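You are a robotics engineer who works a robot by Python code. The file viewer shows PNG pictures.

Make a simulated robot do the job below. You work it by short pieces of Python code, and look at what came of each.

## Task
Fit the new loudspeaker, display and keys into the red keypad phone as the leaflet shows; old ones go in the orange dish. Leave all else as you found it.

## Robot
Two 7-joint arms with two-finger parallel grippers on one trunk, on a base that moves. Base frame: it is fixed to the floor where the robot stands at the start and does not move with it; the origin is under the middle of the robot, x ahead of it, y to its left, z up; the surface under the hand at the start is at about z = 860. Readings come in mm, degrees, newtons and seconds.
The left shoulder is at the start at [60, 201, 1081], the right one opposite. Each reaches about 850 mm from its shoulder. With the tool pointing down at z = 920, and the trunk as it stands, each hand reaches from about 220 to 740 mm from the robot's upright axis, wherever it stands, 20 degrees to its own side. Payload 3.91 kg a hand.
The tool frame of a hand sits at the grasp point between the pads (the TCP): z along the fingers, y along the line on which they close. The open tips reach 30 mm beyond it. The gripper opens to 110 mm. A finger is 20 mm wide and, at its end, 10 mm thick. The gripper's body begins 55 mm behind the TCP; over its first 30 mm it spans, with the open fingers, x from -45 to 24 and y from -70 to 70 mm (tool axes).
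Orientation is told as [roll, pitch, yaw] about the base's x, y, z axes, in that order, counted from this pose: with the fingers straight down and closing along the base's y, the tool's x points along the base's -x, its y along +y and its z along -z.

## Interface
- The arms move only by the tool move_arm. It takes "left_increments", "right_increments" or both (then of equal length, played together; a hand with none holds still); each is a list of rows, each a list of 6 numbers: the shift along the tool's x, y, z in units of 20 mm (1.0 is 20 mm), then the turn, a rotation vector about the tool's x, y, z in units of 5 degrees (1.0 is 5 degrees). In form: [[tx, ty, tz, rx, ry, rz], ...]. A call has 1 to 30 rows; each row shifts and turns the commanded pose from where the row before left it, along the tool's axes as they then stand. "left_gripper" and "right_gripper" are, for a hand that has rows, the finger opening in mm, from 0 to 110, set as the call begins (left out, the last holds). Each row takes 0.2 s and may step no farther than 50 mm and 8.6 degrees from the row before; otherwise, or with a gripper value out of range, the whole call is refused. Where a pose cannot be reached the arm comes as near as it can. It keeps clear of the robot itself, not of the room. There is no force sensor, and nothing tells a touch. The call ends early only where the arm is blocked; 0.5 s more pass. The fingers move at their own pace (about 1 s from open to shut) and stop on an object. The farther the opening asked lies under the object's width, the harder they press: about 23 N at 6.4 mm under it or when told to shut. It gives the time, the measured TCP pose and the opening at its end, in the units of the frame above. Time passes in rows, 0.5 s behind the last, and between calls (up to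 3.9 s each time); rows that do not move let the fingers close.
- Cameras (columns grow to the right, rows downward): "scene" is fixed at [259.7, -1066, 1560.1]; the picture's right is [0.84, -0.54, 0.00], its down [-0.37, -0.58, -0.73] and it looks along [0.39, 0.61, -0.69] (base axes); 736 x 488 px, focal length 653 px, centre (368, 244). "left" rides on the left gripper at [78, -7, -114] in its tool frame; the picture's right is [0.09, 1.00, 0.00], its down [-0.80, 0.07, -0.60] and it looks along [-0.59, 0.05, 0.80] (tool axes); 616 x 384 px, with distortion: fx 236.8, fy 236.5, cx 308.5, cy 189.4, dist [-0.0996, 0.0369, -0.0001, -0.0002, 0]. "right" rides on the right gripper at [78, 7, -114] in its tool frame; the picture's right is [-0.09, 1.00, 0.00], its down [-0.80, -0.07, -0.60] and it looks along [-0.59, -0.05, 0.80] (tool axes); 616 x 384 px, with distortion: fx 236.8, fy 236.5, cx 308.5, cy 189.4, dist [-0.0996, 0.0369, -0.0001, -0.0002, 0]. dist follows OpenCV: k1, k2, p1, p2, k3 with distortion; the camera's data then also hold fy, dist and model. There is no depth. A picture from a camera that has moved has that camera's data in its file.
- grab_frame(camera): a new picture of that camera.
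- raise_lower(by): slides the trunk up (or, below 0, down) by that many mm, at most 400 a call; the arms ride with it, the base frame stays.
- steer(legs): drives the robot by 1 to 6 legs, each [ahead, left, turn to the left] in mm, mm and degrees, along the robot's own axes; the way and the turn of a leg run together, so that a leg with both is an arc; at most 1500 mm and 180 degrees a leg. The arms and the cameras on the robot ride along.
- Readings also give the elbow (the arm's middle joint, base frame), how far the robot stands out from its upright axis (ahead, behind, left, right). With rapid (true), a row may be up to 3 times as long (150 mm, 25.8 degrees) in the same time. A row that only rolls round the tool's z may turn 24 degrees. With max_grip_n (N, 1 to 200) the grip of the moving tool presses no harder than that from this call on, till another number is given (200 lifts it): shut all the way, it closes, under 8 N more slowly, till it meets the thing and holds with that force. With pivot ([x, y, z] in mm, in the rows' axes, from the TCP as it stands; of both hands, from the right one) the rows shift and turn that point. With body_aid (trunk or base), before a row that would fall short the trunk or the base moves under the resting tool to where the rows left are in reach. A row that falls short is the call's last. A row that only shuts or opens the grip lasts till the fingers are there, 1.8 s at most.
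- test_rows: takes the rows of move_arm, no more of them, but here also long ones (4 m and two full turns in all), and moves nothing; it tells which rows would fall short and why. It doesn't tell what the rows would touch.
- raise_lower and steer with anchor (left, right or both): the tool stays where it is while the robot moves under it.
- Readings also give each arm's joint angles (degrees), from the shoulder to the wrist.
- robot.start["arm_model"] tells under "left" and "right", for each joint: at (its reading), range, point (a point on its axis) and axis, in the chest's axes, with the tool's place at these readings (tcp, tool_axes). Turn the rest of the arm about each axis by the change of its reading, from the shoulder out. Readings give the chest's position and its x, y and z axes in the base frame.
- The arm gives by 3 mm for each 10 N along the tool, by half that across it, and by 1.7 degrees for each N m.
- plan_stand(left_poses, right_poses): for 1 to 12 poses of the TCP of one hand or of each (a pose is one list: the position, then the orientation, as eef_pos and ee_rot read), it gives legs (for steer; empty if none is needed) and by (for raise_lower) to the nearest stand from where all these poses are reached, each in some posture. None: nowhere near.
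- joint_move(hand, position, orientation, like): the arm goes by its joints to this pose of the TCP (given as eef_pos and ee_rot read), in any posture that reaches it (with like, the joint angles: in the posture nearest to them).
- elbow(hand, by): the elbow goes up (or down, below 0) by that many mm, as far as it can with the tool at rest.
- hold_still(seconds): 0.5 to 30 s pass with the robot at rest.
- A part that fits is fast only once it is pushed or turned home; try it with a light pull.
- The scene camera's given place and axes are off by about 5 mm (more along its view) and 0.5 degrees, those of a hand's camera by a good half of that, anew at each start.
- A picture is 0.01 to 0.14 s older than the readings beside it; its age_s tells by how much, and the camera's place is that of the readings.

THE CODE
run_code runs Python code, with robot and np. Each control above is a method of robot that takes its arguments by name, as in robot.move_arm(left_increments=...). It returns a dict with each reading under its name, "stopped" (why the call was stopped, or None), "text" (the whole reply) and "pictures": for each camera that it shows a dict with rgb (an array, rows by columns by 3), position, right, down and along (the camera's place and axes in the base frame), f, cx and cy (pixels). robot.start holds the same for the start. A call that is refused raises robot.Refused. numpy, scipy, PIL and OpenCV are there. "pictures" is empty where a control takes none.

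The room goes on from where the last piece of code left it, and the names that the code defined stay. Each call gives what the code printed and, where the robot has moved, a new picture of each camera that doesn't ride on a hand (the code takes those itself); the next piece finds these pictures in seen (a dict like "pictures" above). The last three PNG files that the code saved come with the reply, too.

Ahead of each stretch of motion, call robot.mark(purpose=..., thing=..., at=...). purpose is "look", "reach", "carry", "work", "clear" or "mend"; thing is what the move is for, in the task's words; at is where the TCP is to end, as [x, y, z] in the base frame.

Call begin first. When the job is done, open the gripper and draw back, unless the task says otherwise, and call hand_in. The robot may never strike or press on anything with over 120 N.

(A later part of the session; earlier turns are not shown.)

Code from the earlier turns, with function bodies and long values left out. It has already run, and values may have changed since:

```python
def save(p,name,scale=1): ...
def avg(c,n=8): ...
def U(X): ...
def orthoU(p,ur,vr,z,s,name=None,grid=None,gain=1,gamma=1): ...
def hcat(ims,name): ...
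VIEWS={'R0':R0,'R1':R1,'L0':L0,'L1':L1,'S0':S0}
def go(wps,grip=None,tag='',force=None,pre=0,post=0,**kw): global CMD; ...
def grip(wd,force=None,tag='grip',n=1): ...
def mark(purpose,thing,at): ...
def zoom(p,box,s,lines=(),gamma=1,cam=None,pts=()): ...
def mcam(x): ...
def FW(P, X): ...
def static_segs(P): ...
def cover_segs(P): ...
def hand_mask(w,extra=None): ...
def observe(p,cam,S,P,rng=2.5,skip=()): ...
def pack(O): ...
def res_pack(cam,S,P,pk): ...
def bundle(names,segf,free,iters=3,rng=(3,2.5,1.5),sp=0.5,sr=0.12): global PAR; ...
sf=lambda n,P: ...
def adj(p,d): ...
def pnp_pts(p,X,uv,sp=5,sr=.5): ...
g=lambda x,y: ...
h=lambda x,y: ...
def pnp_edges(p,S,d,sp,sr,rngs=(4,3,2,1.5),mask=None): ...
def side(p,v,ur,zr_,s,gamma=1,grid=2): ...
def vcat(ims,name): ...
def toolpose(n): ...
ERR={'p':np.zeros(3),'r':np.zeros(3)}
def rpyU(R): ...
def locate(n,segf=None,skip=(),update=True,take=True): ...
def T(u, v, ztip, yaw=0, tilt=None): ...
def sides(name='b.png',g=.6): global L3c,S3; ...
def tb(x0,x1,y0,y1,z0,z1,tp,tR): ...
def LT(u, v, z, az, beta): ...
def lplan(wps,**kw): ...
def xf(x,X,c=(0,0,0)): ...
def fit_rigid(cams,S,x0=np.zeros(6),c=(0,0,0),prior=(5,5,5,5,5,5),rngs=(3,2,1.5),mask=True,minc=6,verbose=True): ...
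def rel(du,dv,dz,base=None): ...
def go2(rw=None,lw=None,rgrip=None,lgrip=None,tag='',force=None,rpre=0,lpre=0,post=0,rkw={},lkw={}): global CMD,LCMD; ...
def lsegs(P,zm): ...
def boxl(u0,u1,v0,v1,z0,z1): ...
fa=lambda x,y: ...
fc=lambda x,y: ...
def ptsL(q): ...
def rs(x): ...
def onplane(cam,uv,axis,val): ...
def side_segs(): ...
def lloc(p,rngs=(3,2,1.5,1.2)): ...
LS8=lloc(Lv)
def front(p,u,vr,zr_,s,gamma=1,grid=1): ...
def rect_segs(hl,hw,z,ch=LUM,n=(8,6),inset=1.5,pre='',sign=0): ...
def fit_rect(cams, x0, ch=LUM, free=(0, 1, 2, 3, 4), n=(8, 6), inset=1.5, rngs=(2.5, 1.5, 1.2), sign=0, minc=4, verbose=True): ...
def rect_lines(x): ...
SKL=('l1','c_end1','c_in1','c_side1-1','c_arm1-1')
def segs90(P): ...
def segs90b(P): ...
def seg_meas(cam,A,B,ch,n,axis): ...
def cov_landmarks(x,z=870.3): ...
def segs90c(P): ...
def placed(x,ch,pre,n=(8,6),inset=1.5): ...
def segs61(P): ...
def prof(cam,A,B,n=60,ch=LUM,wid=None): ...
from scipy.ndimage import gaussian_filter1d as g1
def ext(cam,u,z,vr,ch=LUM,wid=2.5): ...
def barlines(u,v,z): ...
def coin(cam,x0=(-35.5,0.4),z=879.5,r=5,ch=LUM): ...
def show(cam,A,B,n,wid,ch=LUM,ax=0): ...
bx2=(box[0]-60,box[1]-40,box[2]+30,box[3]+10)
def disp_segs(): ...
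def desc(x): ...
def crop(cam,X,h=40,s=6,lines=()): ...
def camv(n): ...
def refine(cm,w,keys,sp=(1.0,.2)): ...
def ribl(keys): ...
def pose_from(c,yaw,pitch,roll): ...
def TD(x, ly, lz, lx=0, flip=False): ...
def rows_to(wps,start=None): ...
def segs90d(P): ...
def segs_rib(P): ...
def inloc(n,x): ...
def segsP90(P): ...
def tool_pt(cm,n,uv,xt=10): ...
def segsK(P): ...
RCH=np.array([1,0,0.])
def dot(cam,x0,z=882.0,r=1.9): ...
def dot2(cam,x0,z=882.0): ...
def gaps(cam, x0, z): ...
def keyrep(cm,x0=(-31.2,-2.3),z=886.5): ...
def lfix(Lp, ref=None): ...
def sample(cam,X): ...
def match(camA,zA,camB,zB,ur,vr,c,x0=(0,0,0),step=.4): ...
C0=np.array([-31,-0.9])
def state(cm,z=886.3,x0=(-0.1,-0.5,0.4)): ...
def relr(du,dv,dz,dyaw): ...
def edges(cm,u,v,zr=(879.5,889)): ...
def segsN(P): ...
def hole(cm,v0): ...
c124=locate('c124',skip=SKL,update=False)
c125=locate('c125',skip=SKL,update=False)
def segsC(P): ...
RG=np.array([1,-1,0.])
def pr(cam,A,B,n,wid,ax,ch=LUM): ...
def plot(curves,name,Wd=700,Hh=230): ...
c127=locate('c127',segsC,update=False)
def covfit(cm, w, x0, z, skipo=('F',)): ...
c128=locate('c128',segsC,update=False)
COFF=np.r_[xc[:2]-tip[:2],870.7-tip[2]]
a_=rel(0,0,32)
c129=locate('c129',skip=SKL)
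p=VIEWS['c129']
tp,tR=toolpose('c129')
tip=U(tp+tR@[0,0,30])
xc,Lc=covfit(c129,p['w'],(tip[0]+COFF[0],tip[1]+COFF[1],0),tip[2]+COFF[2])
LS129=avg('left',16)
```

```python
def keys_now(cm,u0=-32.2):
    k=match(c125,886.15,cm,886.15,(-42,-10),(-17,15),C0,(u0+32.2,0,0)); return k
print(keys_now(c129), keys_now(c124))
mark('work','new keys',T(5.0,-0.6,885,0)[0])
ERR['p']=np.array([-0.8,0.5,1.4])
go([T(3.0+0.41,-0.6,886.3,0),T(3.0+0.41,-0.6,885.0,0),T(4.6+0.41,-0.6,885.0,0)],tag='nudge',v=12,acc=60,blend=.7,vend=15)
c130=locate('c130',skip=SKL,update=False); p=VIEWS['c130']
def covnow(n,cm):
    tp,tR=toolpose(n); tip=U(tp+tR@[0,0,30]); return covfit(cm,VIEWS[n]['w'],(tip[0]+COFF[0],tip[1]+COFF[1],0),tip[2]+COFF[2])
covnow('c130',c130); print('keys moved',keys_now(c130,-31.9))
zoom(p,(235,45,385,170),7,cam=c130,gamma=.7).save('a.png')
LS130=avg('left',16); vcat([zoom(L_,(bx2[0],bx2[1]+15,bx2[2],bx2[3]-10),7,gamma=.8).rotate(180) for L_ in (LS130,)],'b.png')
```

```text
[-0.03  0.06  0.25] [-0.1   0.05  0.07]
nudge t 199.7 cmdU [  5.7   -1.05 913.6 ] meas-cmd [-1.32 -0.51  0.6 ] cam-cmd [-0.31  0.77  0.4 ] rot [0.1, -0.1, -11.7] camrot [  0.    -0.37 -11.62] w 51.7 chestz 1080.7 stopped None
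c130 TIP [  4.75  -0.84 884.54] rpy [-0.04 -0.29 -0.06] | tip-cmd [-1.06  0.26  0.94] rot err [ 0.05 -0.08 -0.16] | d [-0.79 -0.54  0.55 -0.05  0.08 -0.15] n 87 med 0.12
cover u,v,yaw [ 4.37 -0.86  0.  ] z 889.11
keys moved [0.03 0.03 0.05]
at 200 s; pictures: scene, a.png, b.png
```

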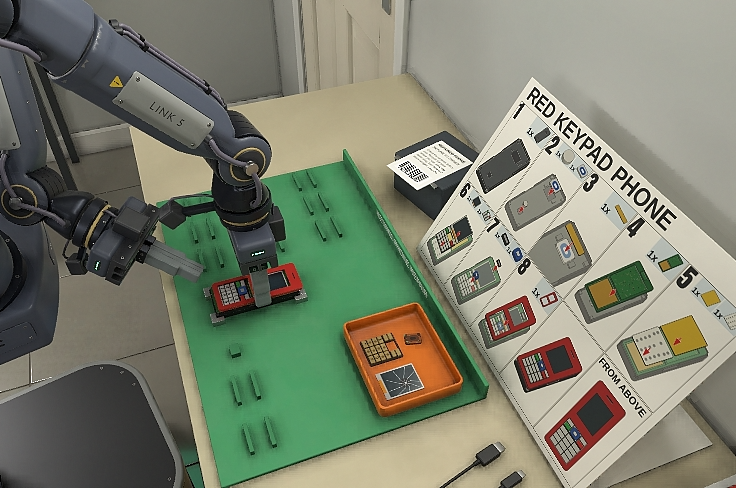

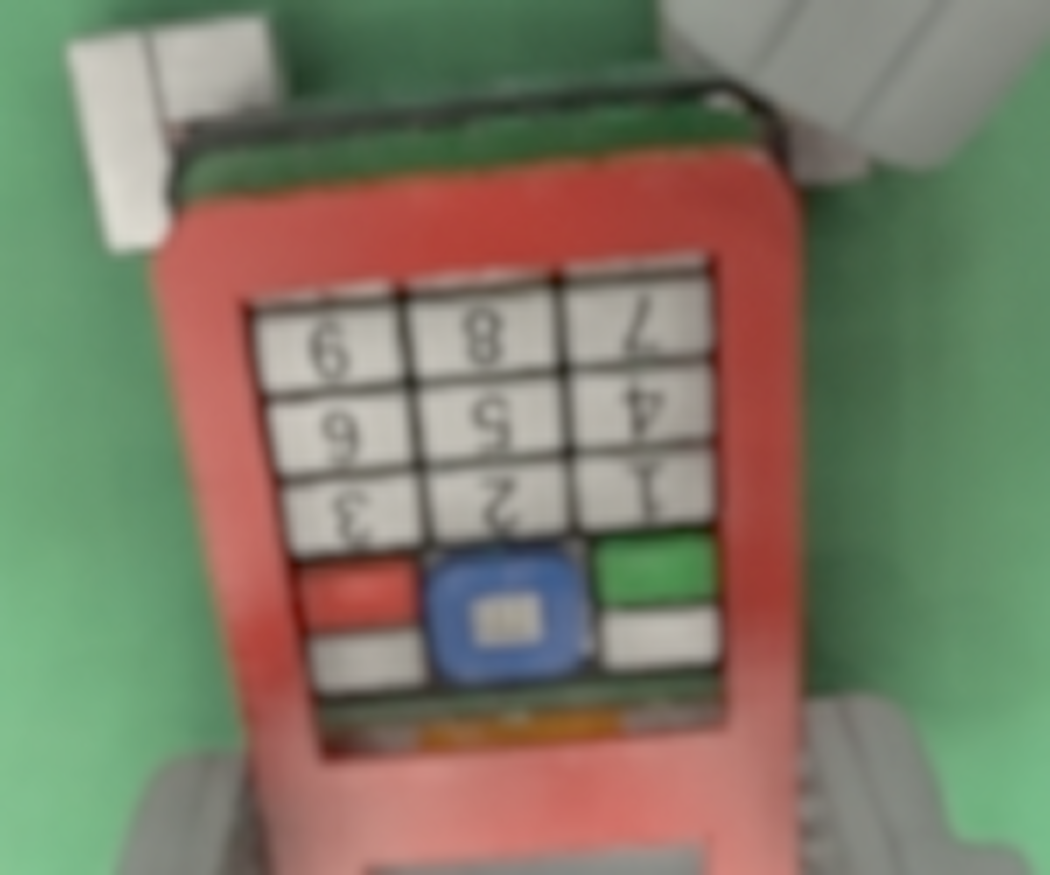

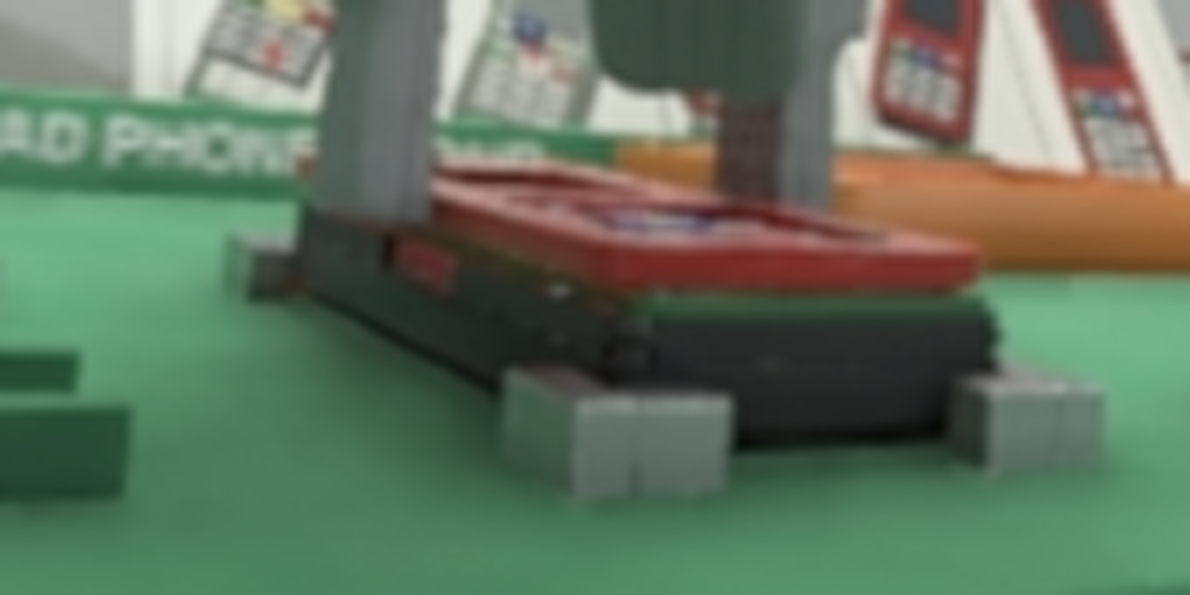

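```python
go([rel(1.0,0,0.2)],tag='nudge',v=4,acc=20)
c131=locate('c131',skip=SKL,update=False); p=VIEWS['c131']
covnow('c131',c131); print('keys moved',keys_now(c131,-31.9))
def nearend(cm,v=-4,z=881):
    x_,y=pr(cm,(-63,v,z),(-54,v,z),181,(0,8,0),0,ch=(-.5,1,-.5)); g=np.gradient(g1(y,5)); m=(x_>-59)&(x_<-55.5); return round(float(x_[np.argmax(np.where(m,g,-1e9))]),2)
print('board near edge',[nearend(c) for c in (c125,c130,c131)])
zoom(p,(235,45,385,170),7,cam=c131,gamma=.7).save('a.png')
```

```text
nudge t 200.4 cmdU [  6.7   -1.05 913.8 ] meas-cmd [-1.32 -0.4   0.2 ] cam-cmd [-0.61  0.16  0.58] rot [0.1, -0.1, -11.7] camrot [  0.02  -0.36 -11.69] w 51.7 chestz 1080.7 stopped None
c131 TIP [  5.74  -0.85 884.65] rpy [-0.04 -0.27 -0.07] | tip-cmd [-1.07  0.25  0.85] rot err [ 0.05 -0.05 -0.16] | d [-0.49  0.07  0.27 -0.06  0.09 -0.09] n 85 med 0.12
cover u,v,yaw [ 5.38 -0.87  0.04] z 889.22
keys moved [0.8  0.12 0.45]
board near edge [-57.55, -57.6, -57.45]
at 200 s; pictures: scene, a.png
```

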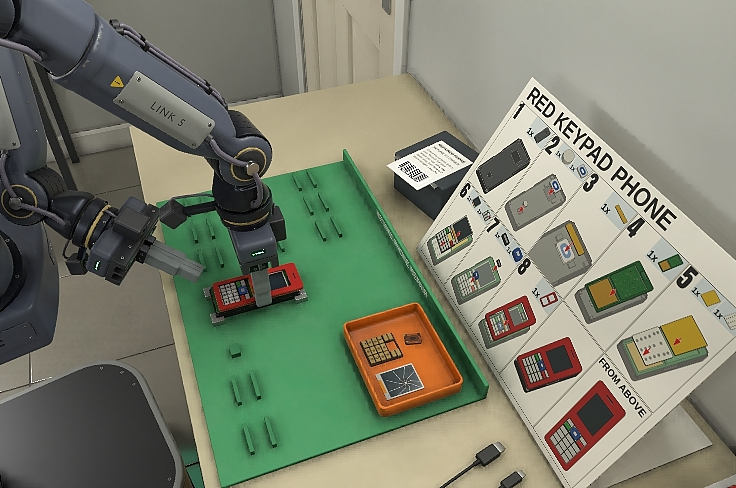

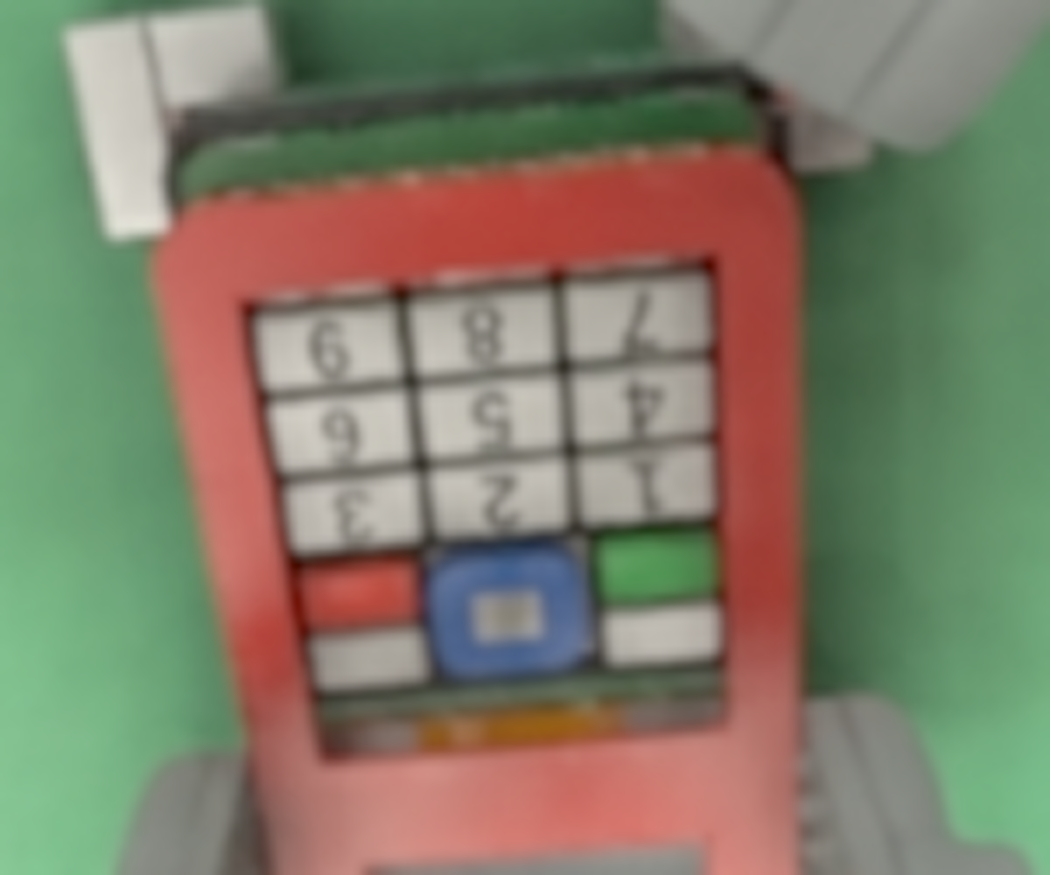

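```python
mark('carry','red cover',T(0.15,-0.6,881.5,0)[0])
ERR['p']=np.array([-0.45,0.3,0.9]); ERR['r']=np.array([0.05,0.0,-0.1])
go([T(-0.25+0.38,-0.55,884.6,0)],tag='back',v=15,acc=60,vend=25)
c132=locate('c132',skip=SKL,update=False); p=VIEWS['c132']
covnow('c132',c132); print('keys moved',keys_now(c132,-31.4))
print(gaps(c132,(-31.4,-0.8),886.15))
hcat([zoom(p,(235,45,385,170),4.6,cam=c132,gamma=.7),zoom(VIEWS['R10'],(235,45,385,170),4.6,gamma=.7)],'a.png')
LS132=avg('left',16); vcat([zoom(L_,(bx2[0],bx2[1]+15,bx2[2],bx2[3]-10),7,gamma=.8).rotate(180) for L_ in (LS132,)],'b.png')
```

```text
back t 201.8 cmdU [  0.58  -0.82 913.7 ] meas-cmd [-0.48 -0.29  1.8 ] cam-cmd [-0.06 -0.09  2.02] rot [0.1, -0.1, -11.7] camrot [ -0.03  -0.38 -11.67] w 51.7 chestz 1080.7 stopped None
c132 TIP [  0.38  -0.55 885.39] rpy [-0.07 -0.34 -0.1 ] | tip-cmd [-0.2   0.3   1.69] rot err [-0.02 -0.34 -0.2 ] | d [-0.31  0.4  -0.33 -0.04  0.05 -0.14] n 85 med 0.12
cover u,v,yaw [-0.09 -0.57  0.01] z 889.96
keys moved [0.72 0.09 0.31]
(array([-44.95, -45.05, -37.75, -37.85, -30.55, -30.7 ]), array([-7.3 , -7.35,  5.6 ,  5.6 ]))
at 202 s; pictures: scene, a.png, b.png
```

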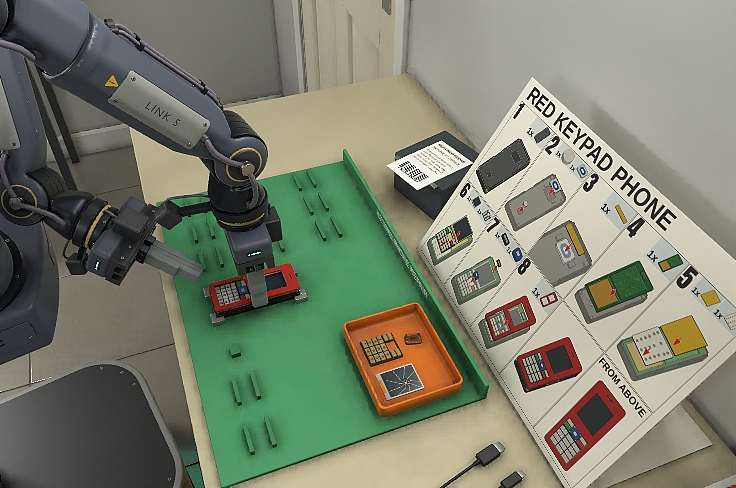

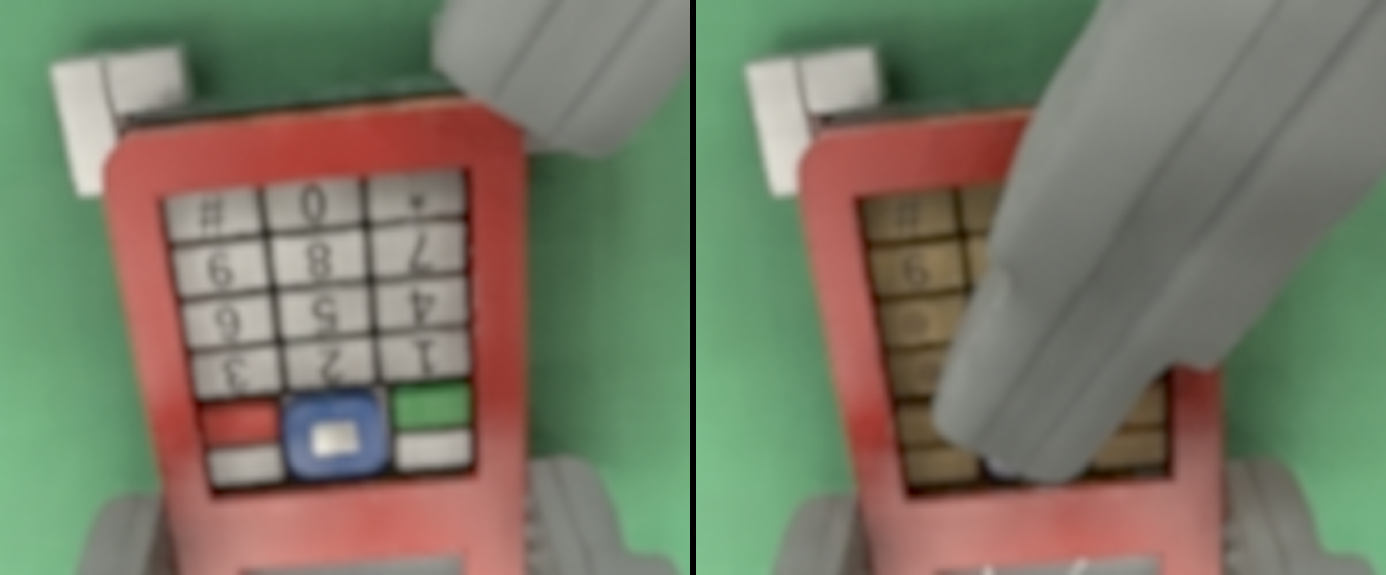

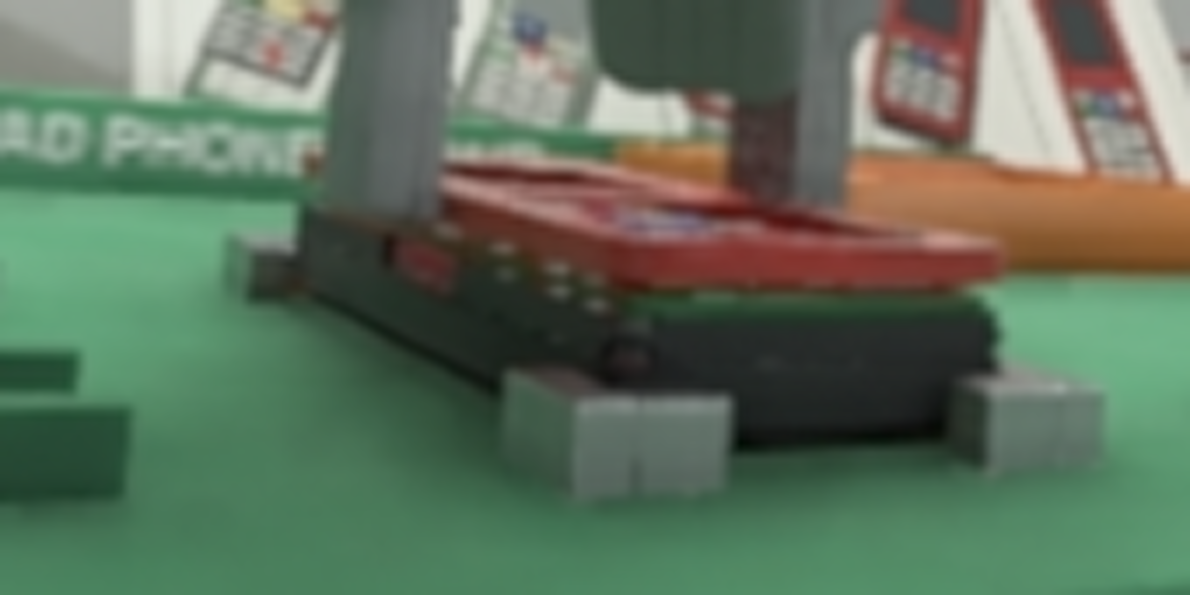

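```python
go([rel(-0.15,-0.1,-3.9)],tag='lower',v=8,acc=40)
c133=locate('c133',skip=SKL,update=False); p=VIEWS['c133']
covnow('c133',c133); print('keys moved',keys_now(c133,-31.4))
hcat([zoom(p,(235,45,385,170),4.6,cam=c133,gamma=.7),zoom(VIEWS['R4'],(235,45,385,170),4.6,gamma=.7)],'a.png')
LS133=avg('left',16); vcat([zoom(L_,(bx2[0],bx2[1]+15,bx2[2],bx2[3]-10),7,gamma=.8).rotate(180) for L_ in (LS133,LS8)],'b.png')
```

```text
lower t 202.7 cmdU [  0.43  -0.92 909.8 ] meas-cmd [-1.3   0.02  3.4 ] cam-cmd [-1.06 -0.2   2.81] rot [0.1, -0.2, -11.7] camrot [  0.02  -0.45 -11.7 ] w 51.7 chestz 1080.8 stopped None
c133 TIP [ -0.39  -0.65 882.79] rpy [-0.04 -0.34 -0.08] | tip-cmd [-0.82  0.3   2.99] rot err [ 0.01 -0.34 -0.18] | d [ 0.07  0.49  0.18 -0.05  0.11 -0.1 ] n 85 med 0.11
cover u,v,yaw [-0.7  -0.69  0.06] z 887.36
keys moved [1.03 0.11 0.46]
at 203 s; pictures: scene, a.png, b.png
```

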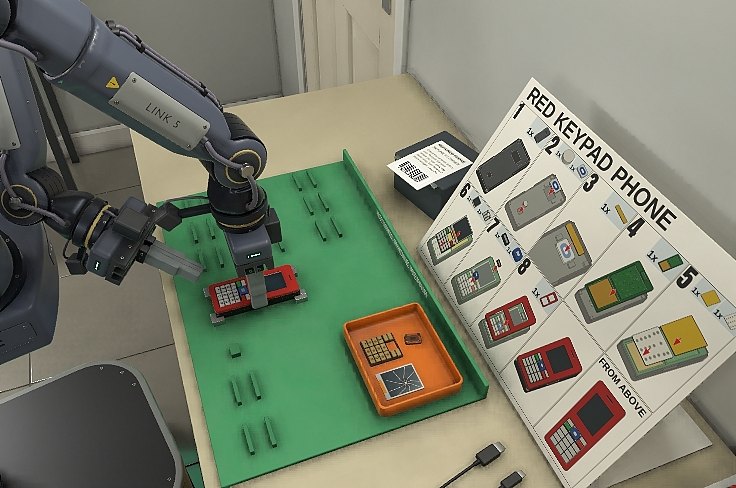

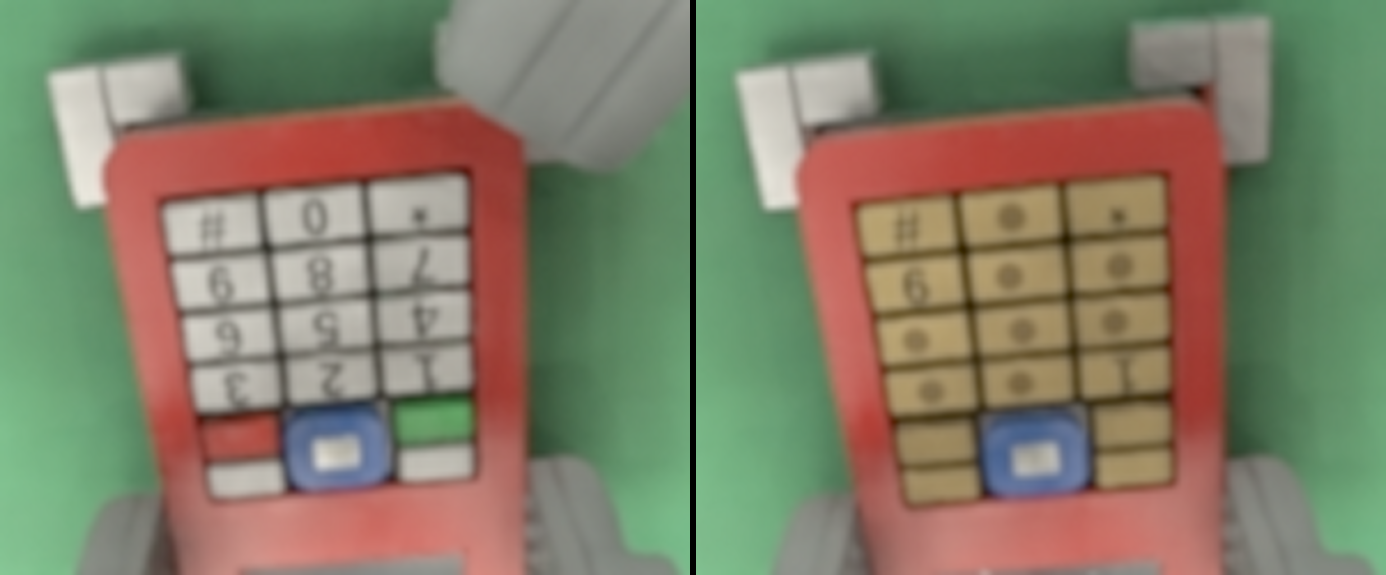

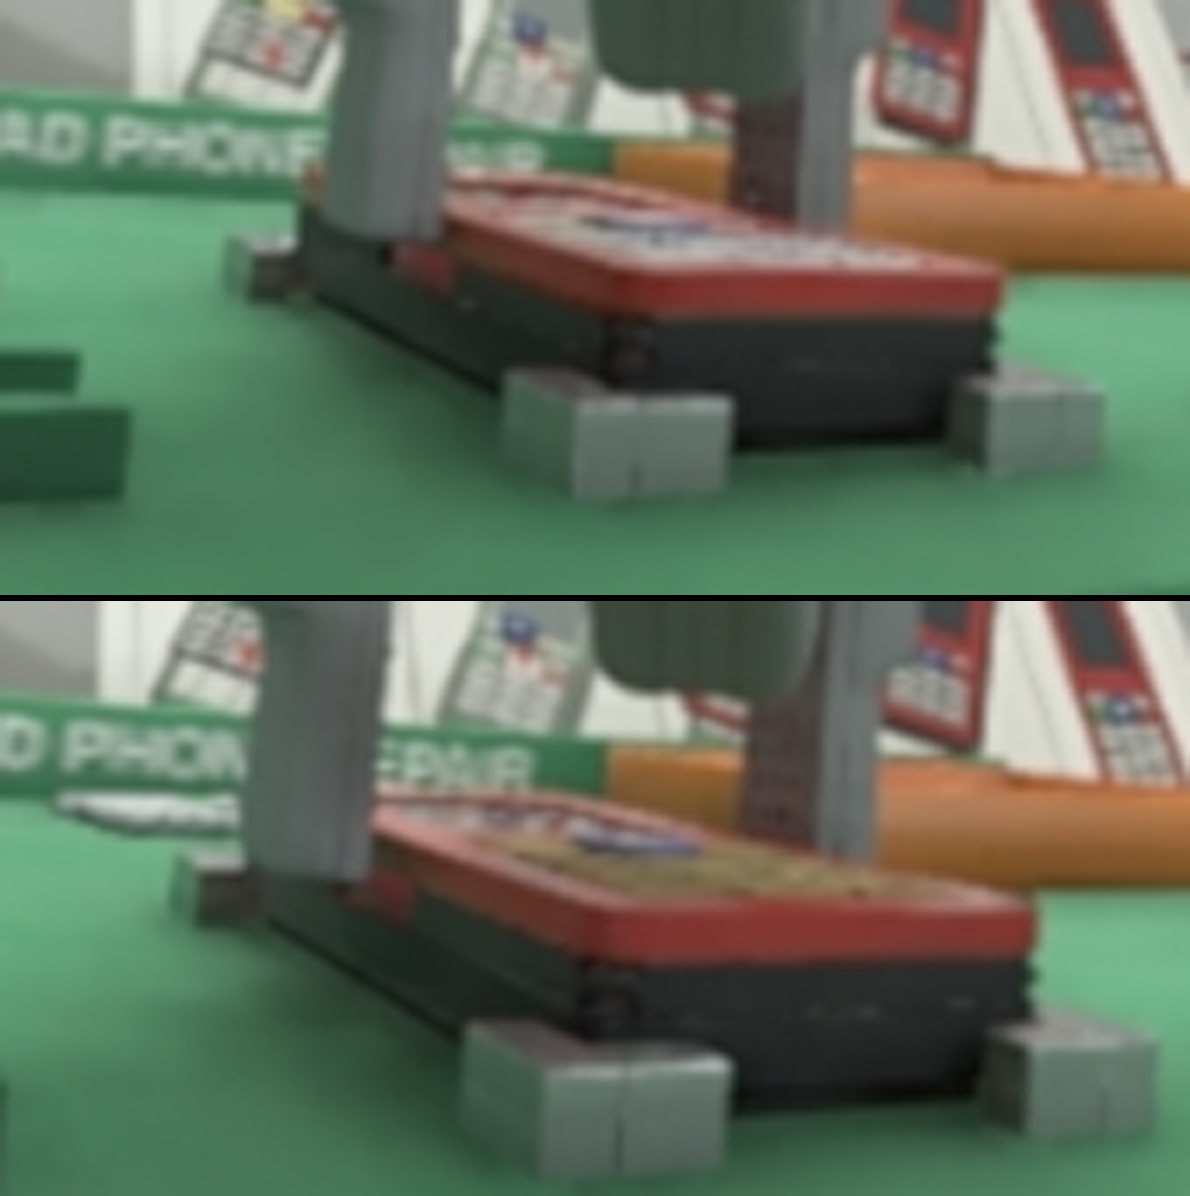

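```python
cm=locate('c134',skip=SKL,update=False)
print(covnow('c134',cm))
from PIL import Image
Image.fromarray(np.clip(VIEWS['c134']['rgb'],0,255).astype(np.uint8)).resize((1232,768),Image.LANCZOS).save('r.png')
L=avg('left')
zoom(L,(bx2[0],bx2[1]+15,bx2[2],bx2[3]-10),7).rotate(180).save('l.png')
```

```text
c134 TIP [ -0.39  -0.65 882.79] rpy [-0.04 -0.33 -0.08] | tip-cmd [-0.82  0.3   2.99] rot err [ 0.01 -0.33 -0.18] | d [ 0.07  0.5   0.19 -0.06  0.12 -0.1 ] n 85 med 0.1
cover u,v,yaw [-0.7  -0.69  0.06] z 887.36
(array([ -0.70469998,  -0.68693513, 887.36036733,   0.00022628,   0.00087043,   0.06420497]), [array([[ 420.04292155, -435.59999219,  887.36118767],
       [ 455.63475247, -442.93601097,  887.36063568]]), array([[ 447.83039127, -480.80007766,  887.36048267],
       [ 412.23856035, -473.46405888,  887.36103466]]), array([[ 457.96737318, -446.47986207,  887.36057824],
       [ 451.37424237, -478.46745695,  887.36044897]]), array([[ 409.90593965, -469.92020778,  887.3610921 ],
       [ 416.49907045, -437.9326129 ,  887.36122137]]), array([[ 472.97174261, -449.27639525,  887.36034759],
       [ 505.72327882, -456.026986  ,  887.35983965]]), array([[ 499.01306241, -488.58263982,  887.35970809],
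       [ 466.2615262 , -481.83204907,  887.36021603]]), array([[ 508.05589953, -459.57083711,  887.35978221],
       [ 502.55691352, -486.25001912,  887.35967439]]), array([[ 463.9289055 , -478.28819797,  887.36027347],
       [ 469.42789151, -451.60901595,  887.36038129]]), array([[ 418.13402031, -428.36569913,  887.36126477],
       [ 520.58051217, -449.48148241,  887.35967593]]), array([[ 510.07106974, -500.46966947,  887.35946988],
       [ 407.62457788, -479.3538862 ,  887.36105873]])])
at 203 s; pictures: r.png, l.png
```

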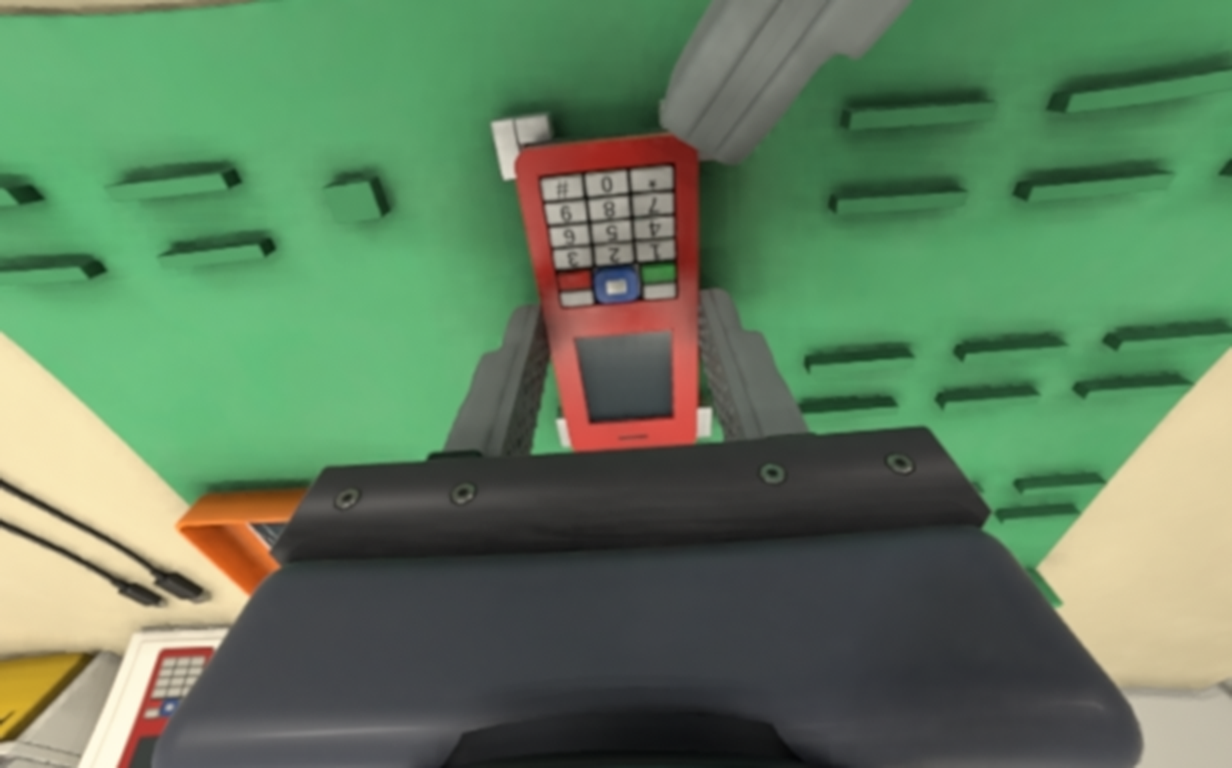

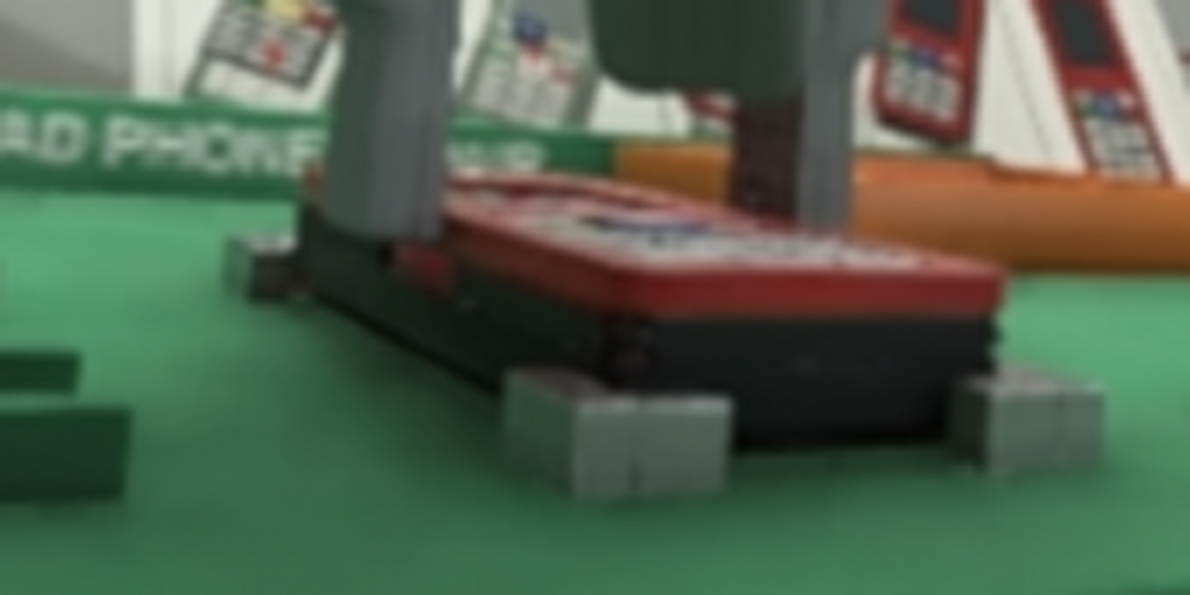

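```python
print([k for k in VIEWS.keys()][:12])
a=orthoU(camv('R4'),(-64,0),(-30,30),886.1,10,grid=None)
b=orthoU(cm,(-64,0),(-30,30),887.0,10,grid=None)
save(hcat([a,b]),'k.png')
print(gaps(cm,(-32.2,-0.8),886.15))
```

```text
['R0', 'R1', 'L0', 'L1', 'S0', 'R2', 'R3', 'R4', 'R5', 'R6', 'R7', 'R8']
Traceback (most recent call last):
  File "code170", line 4, in <module>
    save(hcat([a,b]),'k.png')
         ~~~~^^^^^^^
TypeError: hcat() missing 1 required positional argument: 'name'
at 203 s; pictures: none, as the robot has not moved
```

```python
hcat([a,b],'k.png')
print(gaps(cm,(-32.2,-0.8),886.15))
print(gaps(camv('R4'),(-32.2,-0.5),886.15))
```

```text
(array([-44.65, -44.75, -37.5 , -37.65, -30.4 , -30.3 ]), array([-7.35, -7.3 ,  5.65,  5.6 ]))
(array([-44.75, -44.8 , -37.55, -37.55, -30.3 , -30.35]), array([-6.75, -6.7 ,  6.25,  6.2 ]))
at 203 s; pictures: k.png
```

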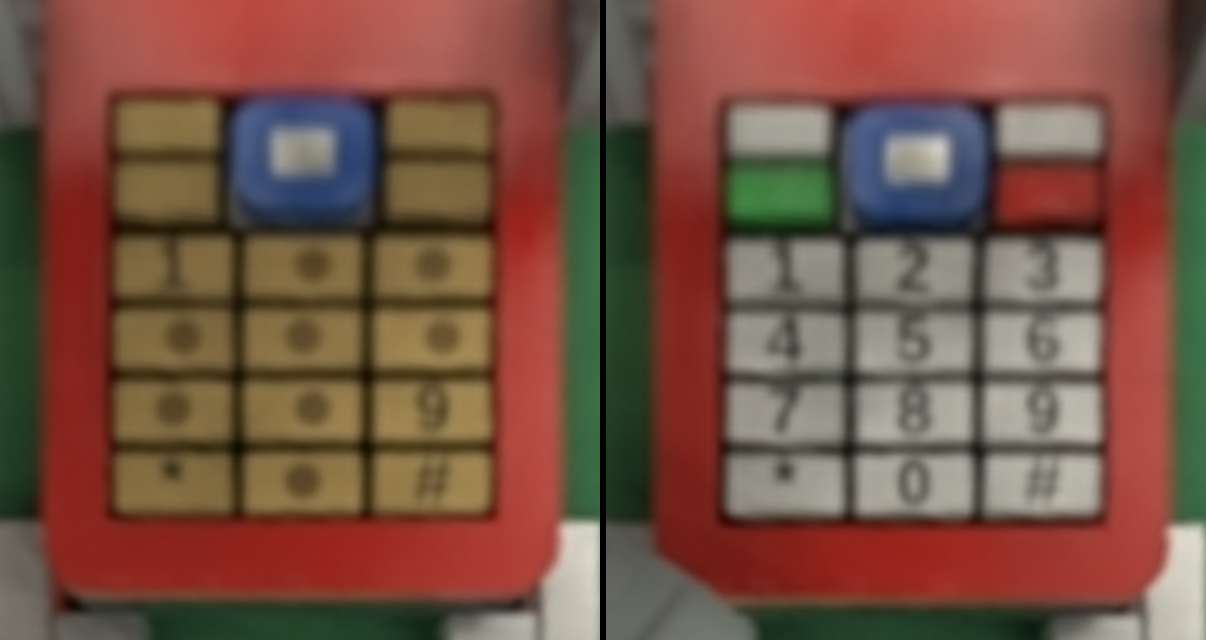

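```python
tg=rel(0.3,0,-4.2)
mark('work','red cover',tg[0])
r=go([tg],tag='press cover',v=8,post=1)
cm=locate('c135',skip=SKL,update=False)
x,_=covnow('c135',cm)
L=avg('left')
zoom(L,(bx2[0],bx2[1]+15,bx2[2],bx2[3]-10),7).rotate(180).save('l.png')
b=orthoU(cm,(-64,64),(-30,30),886.1,7,grid=None)
a=orthoU(camv('R4'),(-64,64),(-30,30),886.1,7,grid=None)
hcat([a,b],'k.png')
```

```text
press cover t 203.6 cmdU [  0.73  -0.92 905.6 ] meas-cmd [-1.38  0.47  5.7 ] cam-cmd [-0.04  0.66  5.1 ] rot [0.2, 0.0, -11.7] camrot [  0.07  -0.15 -11.66] w 51.7 chestz 1081.0 stopped None
c135 TIP [ -0.12  -0.52 881.84] rpy [ 0.02 -0.15 -0.04] | tip-cmd [-0.85  0.43  6.24] rot err [ 0.07 -0.15 -0.14] | d [-0.89 -0.27  1.14 -0.05  0.01 -0.09] n 84 med 0.11
cover u,v,yaw [-0.39 -0.58  0.17] z 886.41
at 204 s; pictures: scene, l.png, k.png
```

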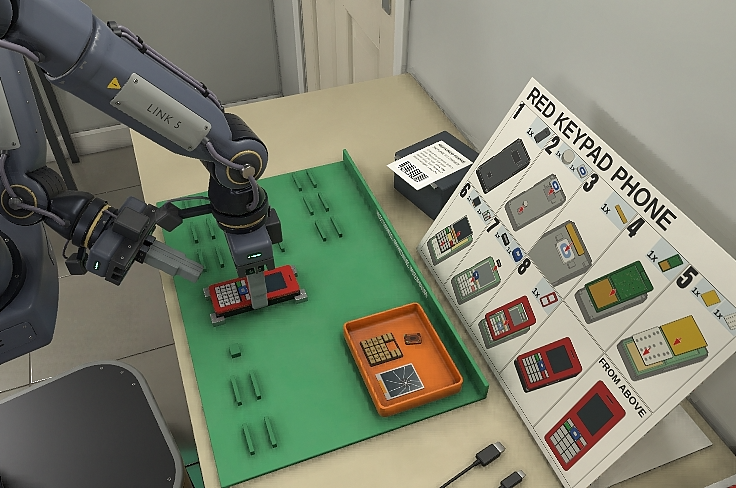

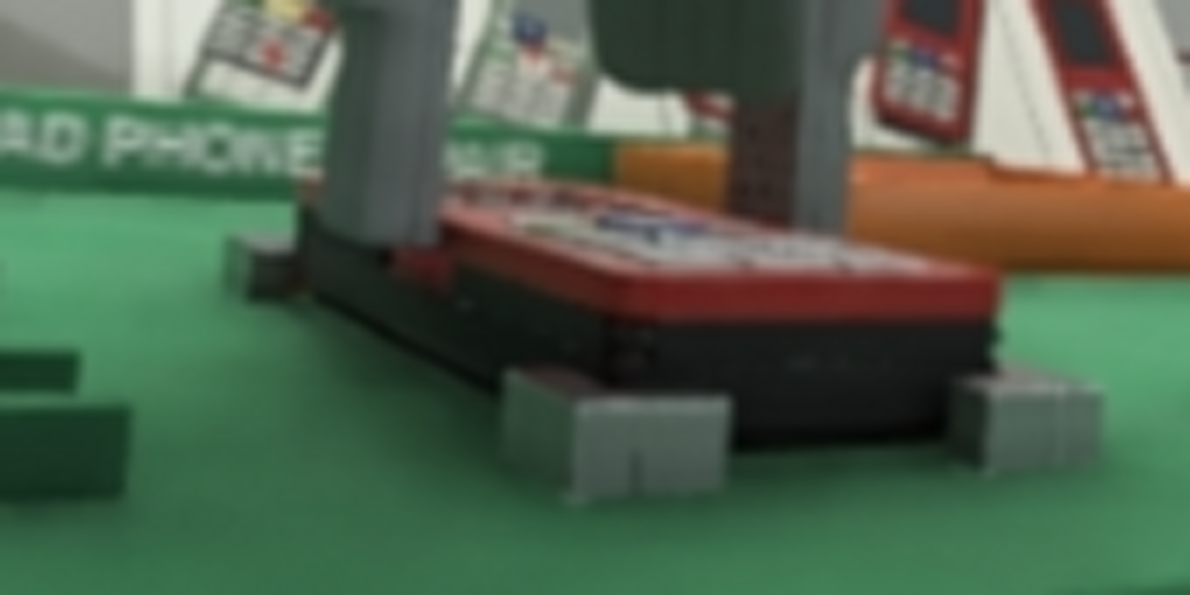

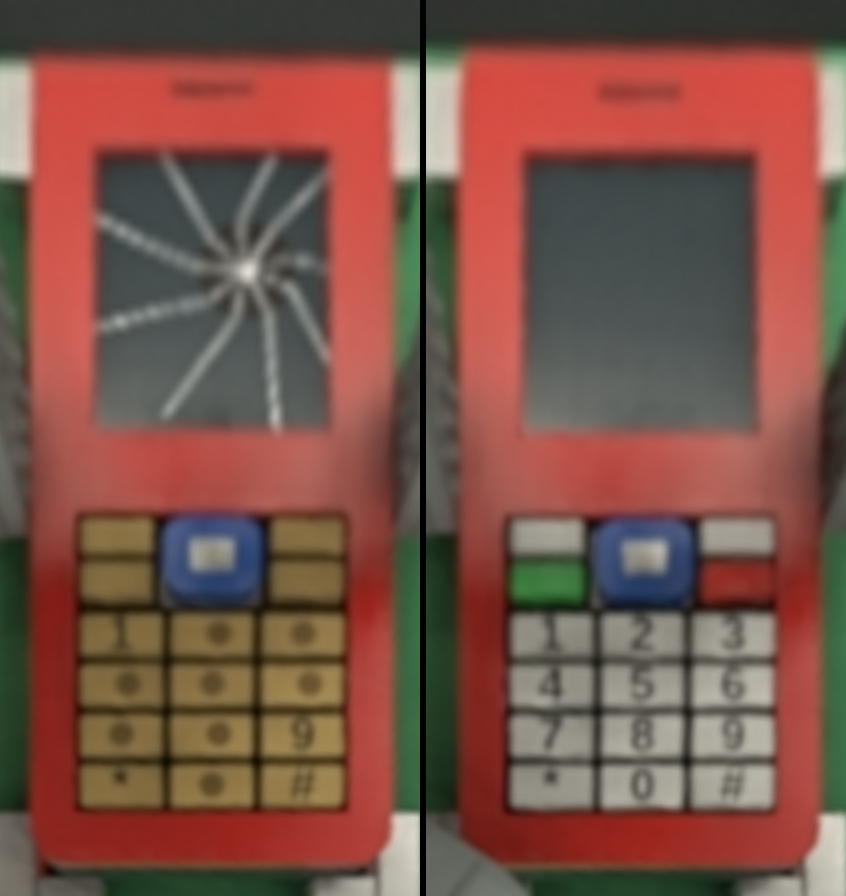

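```python
LS135=L
ims=[]
def topedge(cmx,u,v):
    P_,y=prof(cmx,(u,v,878),(u,v,890),241,wid=(0,6,0),ch=RCH); z=P_[:,2]; g=np.gradient(g1(y,4),z)
    m=(z>879)&(z<883.5); return round(float(z[np.argmax(np.where(m,g,-1e9))]),2)
for n,P in (('LS8',LS8),('LS133',LS133),('LS135',LS135)):
    try:
        c=lfix(P) if n!='LS8' else adj(P,pnp_edges(P,side_segs(),np.zeros(6),1.0,.25,rngs=(3,2,1.5,1.2)))
    except Exception as e:
        print(n,e); continue
    print(n,'cover lower edge z',[topedge(c,-59.7,v) for v in (15,5,-5,-15)])
    ims.append(front(c,-59.7,(-32,32),(874,892),16))
vcat(ims,'f.png')
vcat([zoom(P,(bx2[0],bx2[1]+15,bx2[2],bx2[3]-10),7).rotate(180).crop((200,100,1100,420)) for P in (LS8,LS133,LS135)],'l.png')
```

```text
[ 0.   -0.03 -0.02  0.   -0.01  0.01] 85 0.11
LS8 cover lower edge z [881.05, 881.05, 881.3, 881.2]
[-0.1   0.07 -0.05 -0.01 -0.04  0.  ] 90 0.13
LS133 cover lower edge z [881.1, 881.15, 881.7, 881.05]
[-0.37  0.13 -0.2  -0.01 -0.07  0.01] 88 0.15
LS135 cover lower edge z [880.9, 880.9, 880.9, 880.9]
at 204 s; pictures: f.png, l.png
```

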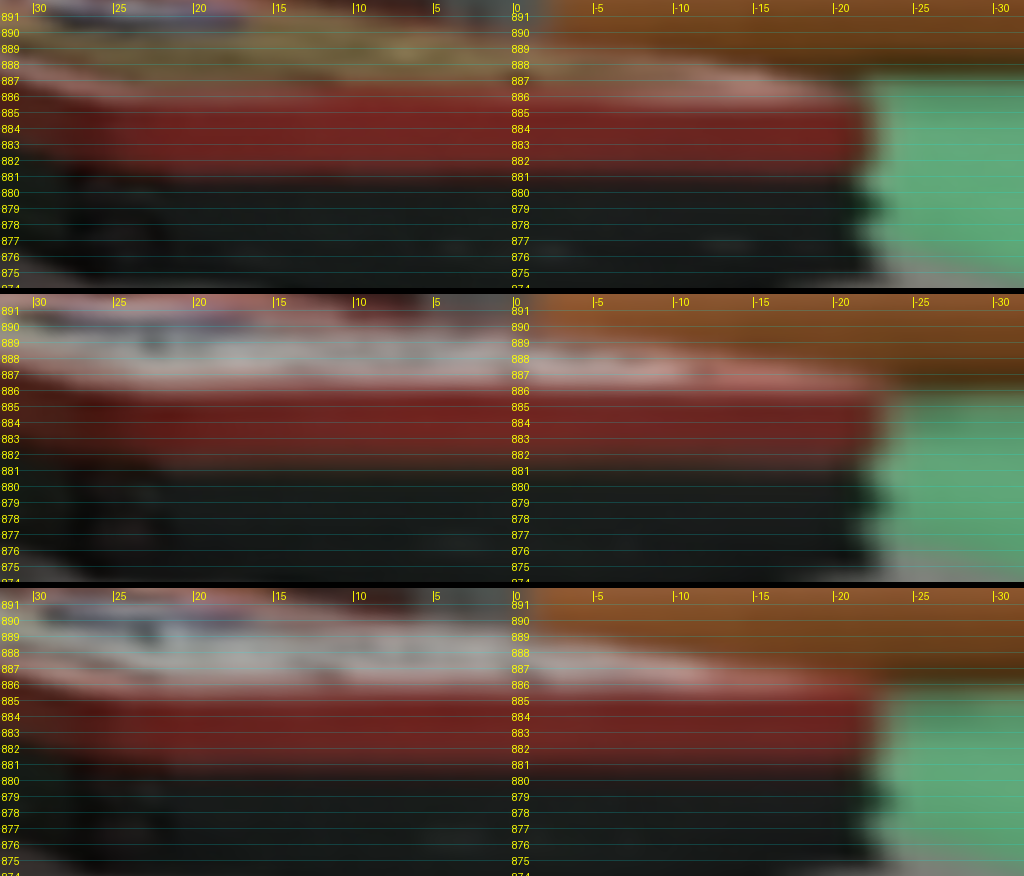

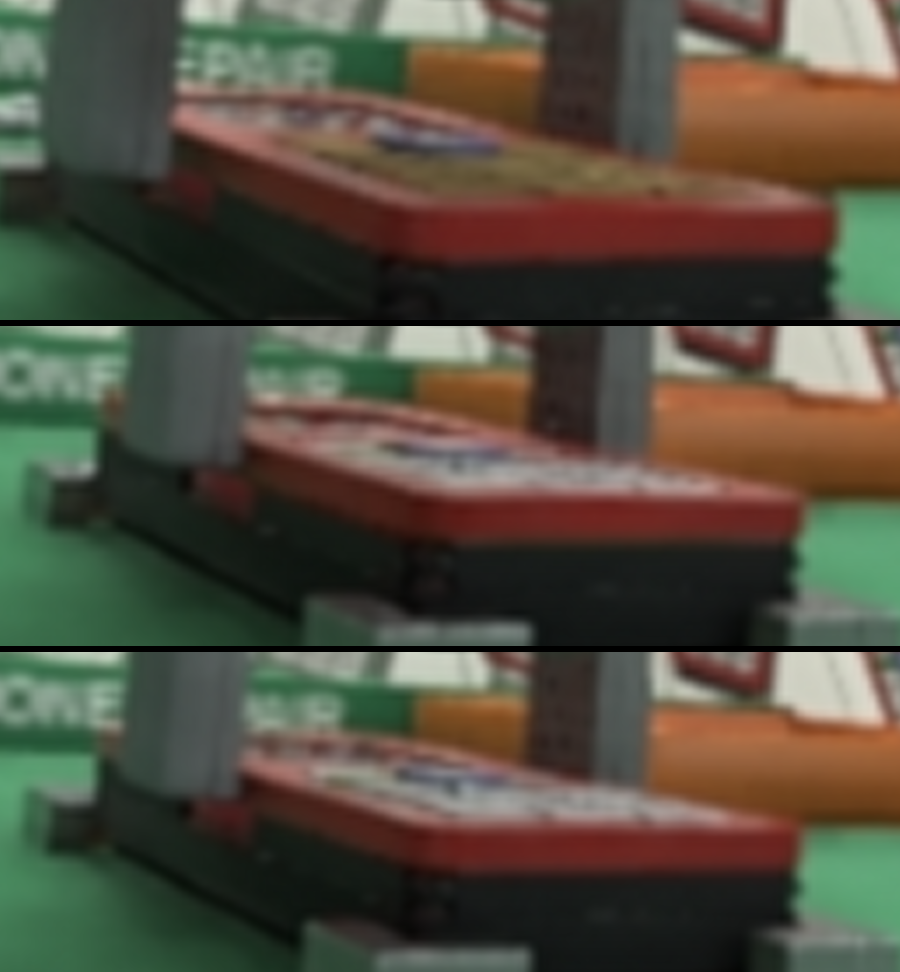

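```python
tg=rel(-0.5,0,7.7)
mark('work','red cover',tg[0])
r=go([tg],tag='light pull',v=15)
cm=locate('c136',skip=SKL,update=False)
x,_=covnow('c136',cm)
LS136=avg('left')
vcat([zoom(P,(bx2[0],bx2[1]+15,bx2[2],bx2[3]-10),7).rotate(180).crop((200,100,1140,520)) for P in (LS135,LS136)],'l.png')
c=lfix(LS136)
print('cover lower edge z',[topedge(c,-59.7,v) for v in (15,5,-5,-15)])
```

```text
light pull t 204.5 cmdU [  0.23  -0.92 913.3 ] meas-cmd [-0.67 -1.53  0.7 ] cam-cmd [-0.05  0.67 -0.11] rot [0.2, 0.0, -11.7] camrot [  0.13  -0.23 -11.57] w 51.7 chestz 1079.6 stopped None
c136 TIP [ -0.45  -0.49 883.63] rpy [ 0.09 -0.12 -0.05] | tip-cmd [-0.68  0.46  0.33] rot err [ 0.14 -0.12 -0.15] | d [-0.7  -0.28  0.44 -0.04  0.11 -0.19] n 85 med 0.12
cover u,v,yaw [-0.75 -0.56  0.14] z 888.2
[ 0.06 -0.02 -0.11  0.01 -0.03 -0.  ] 88 0.14
cover lower edge z [882.5, 882.5, 882.5, 882.35]
at 205 s; pictures: scene, l.png
```

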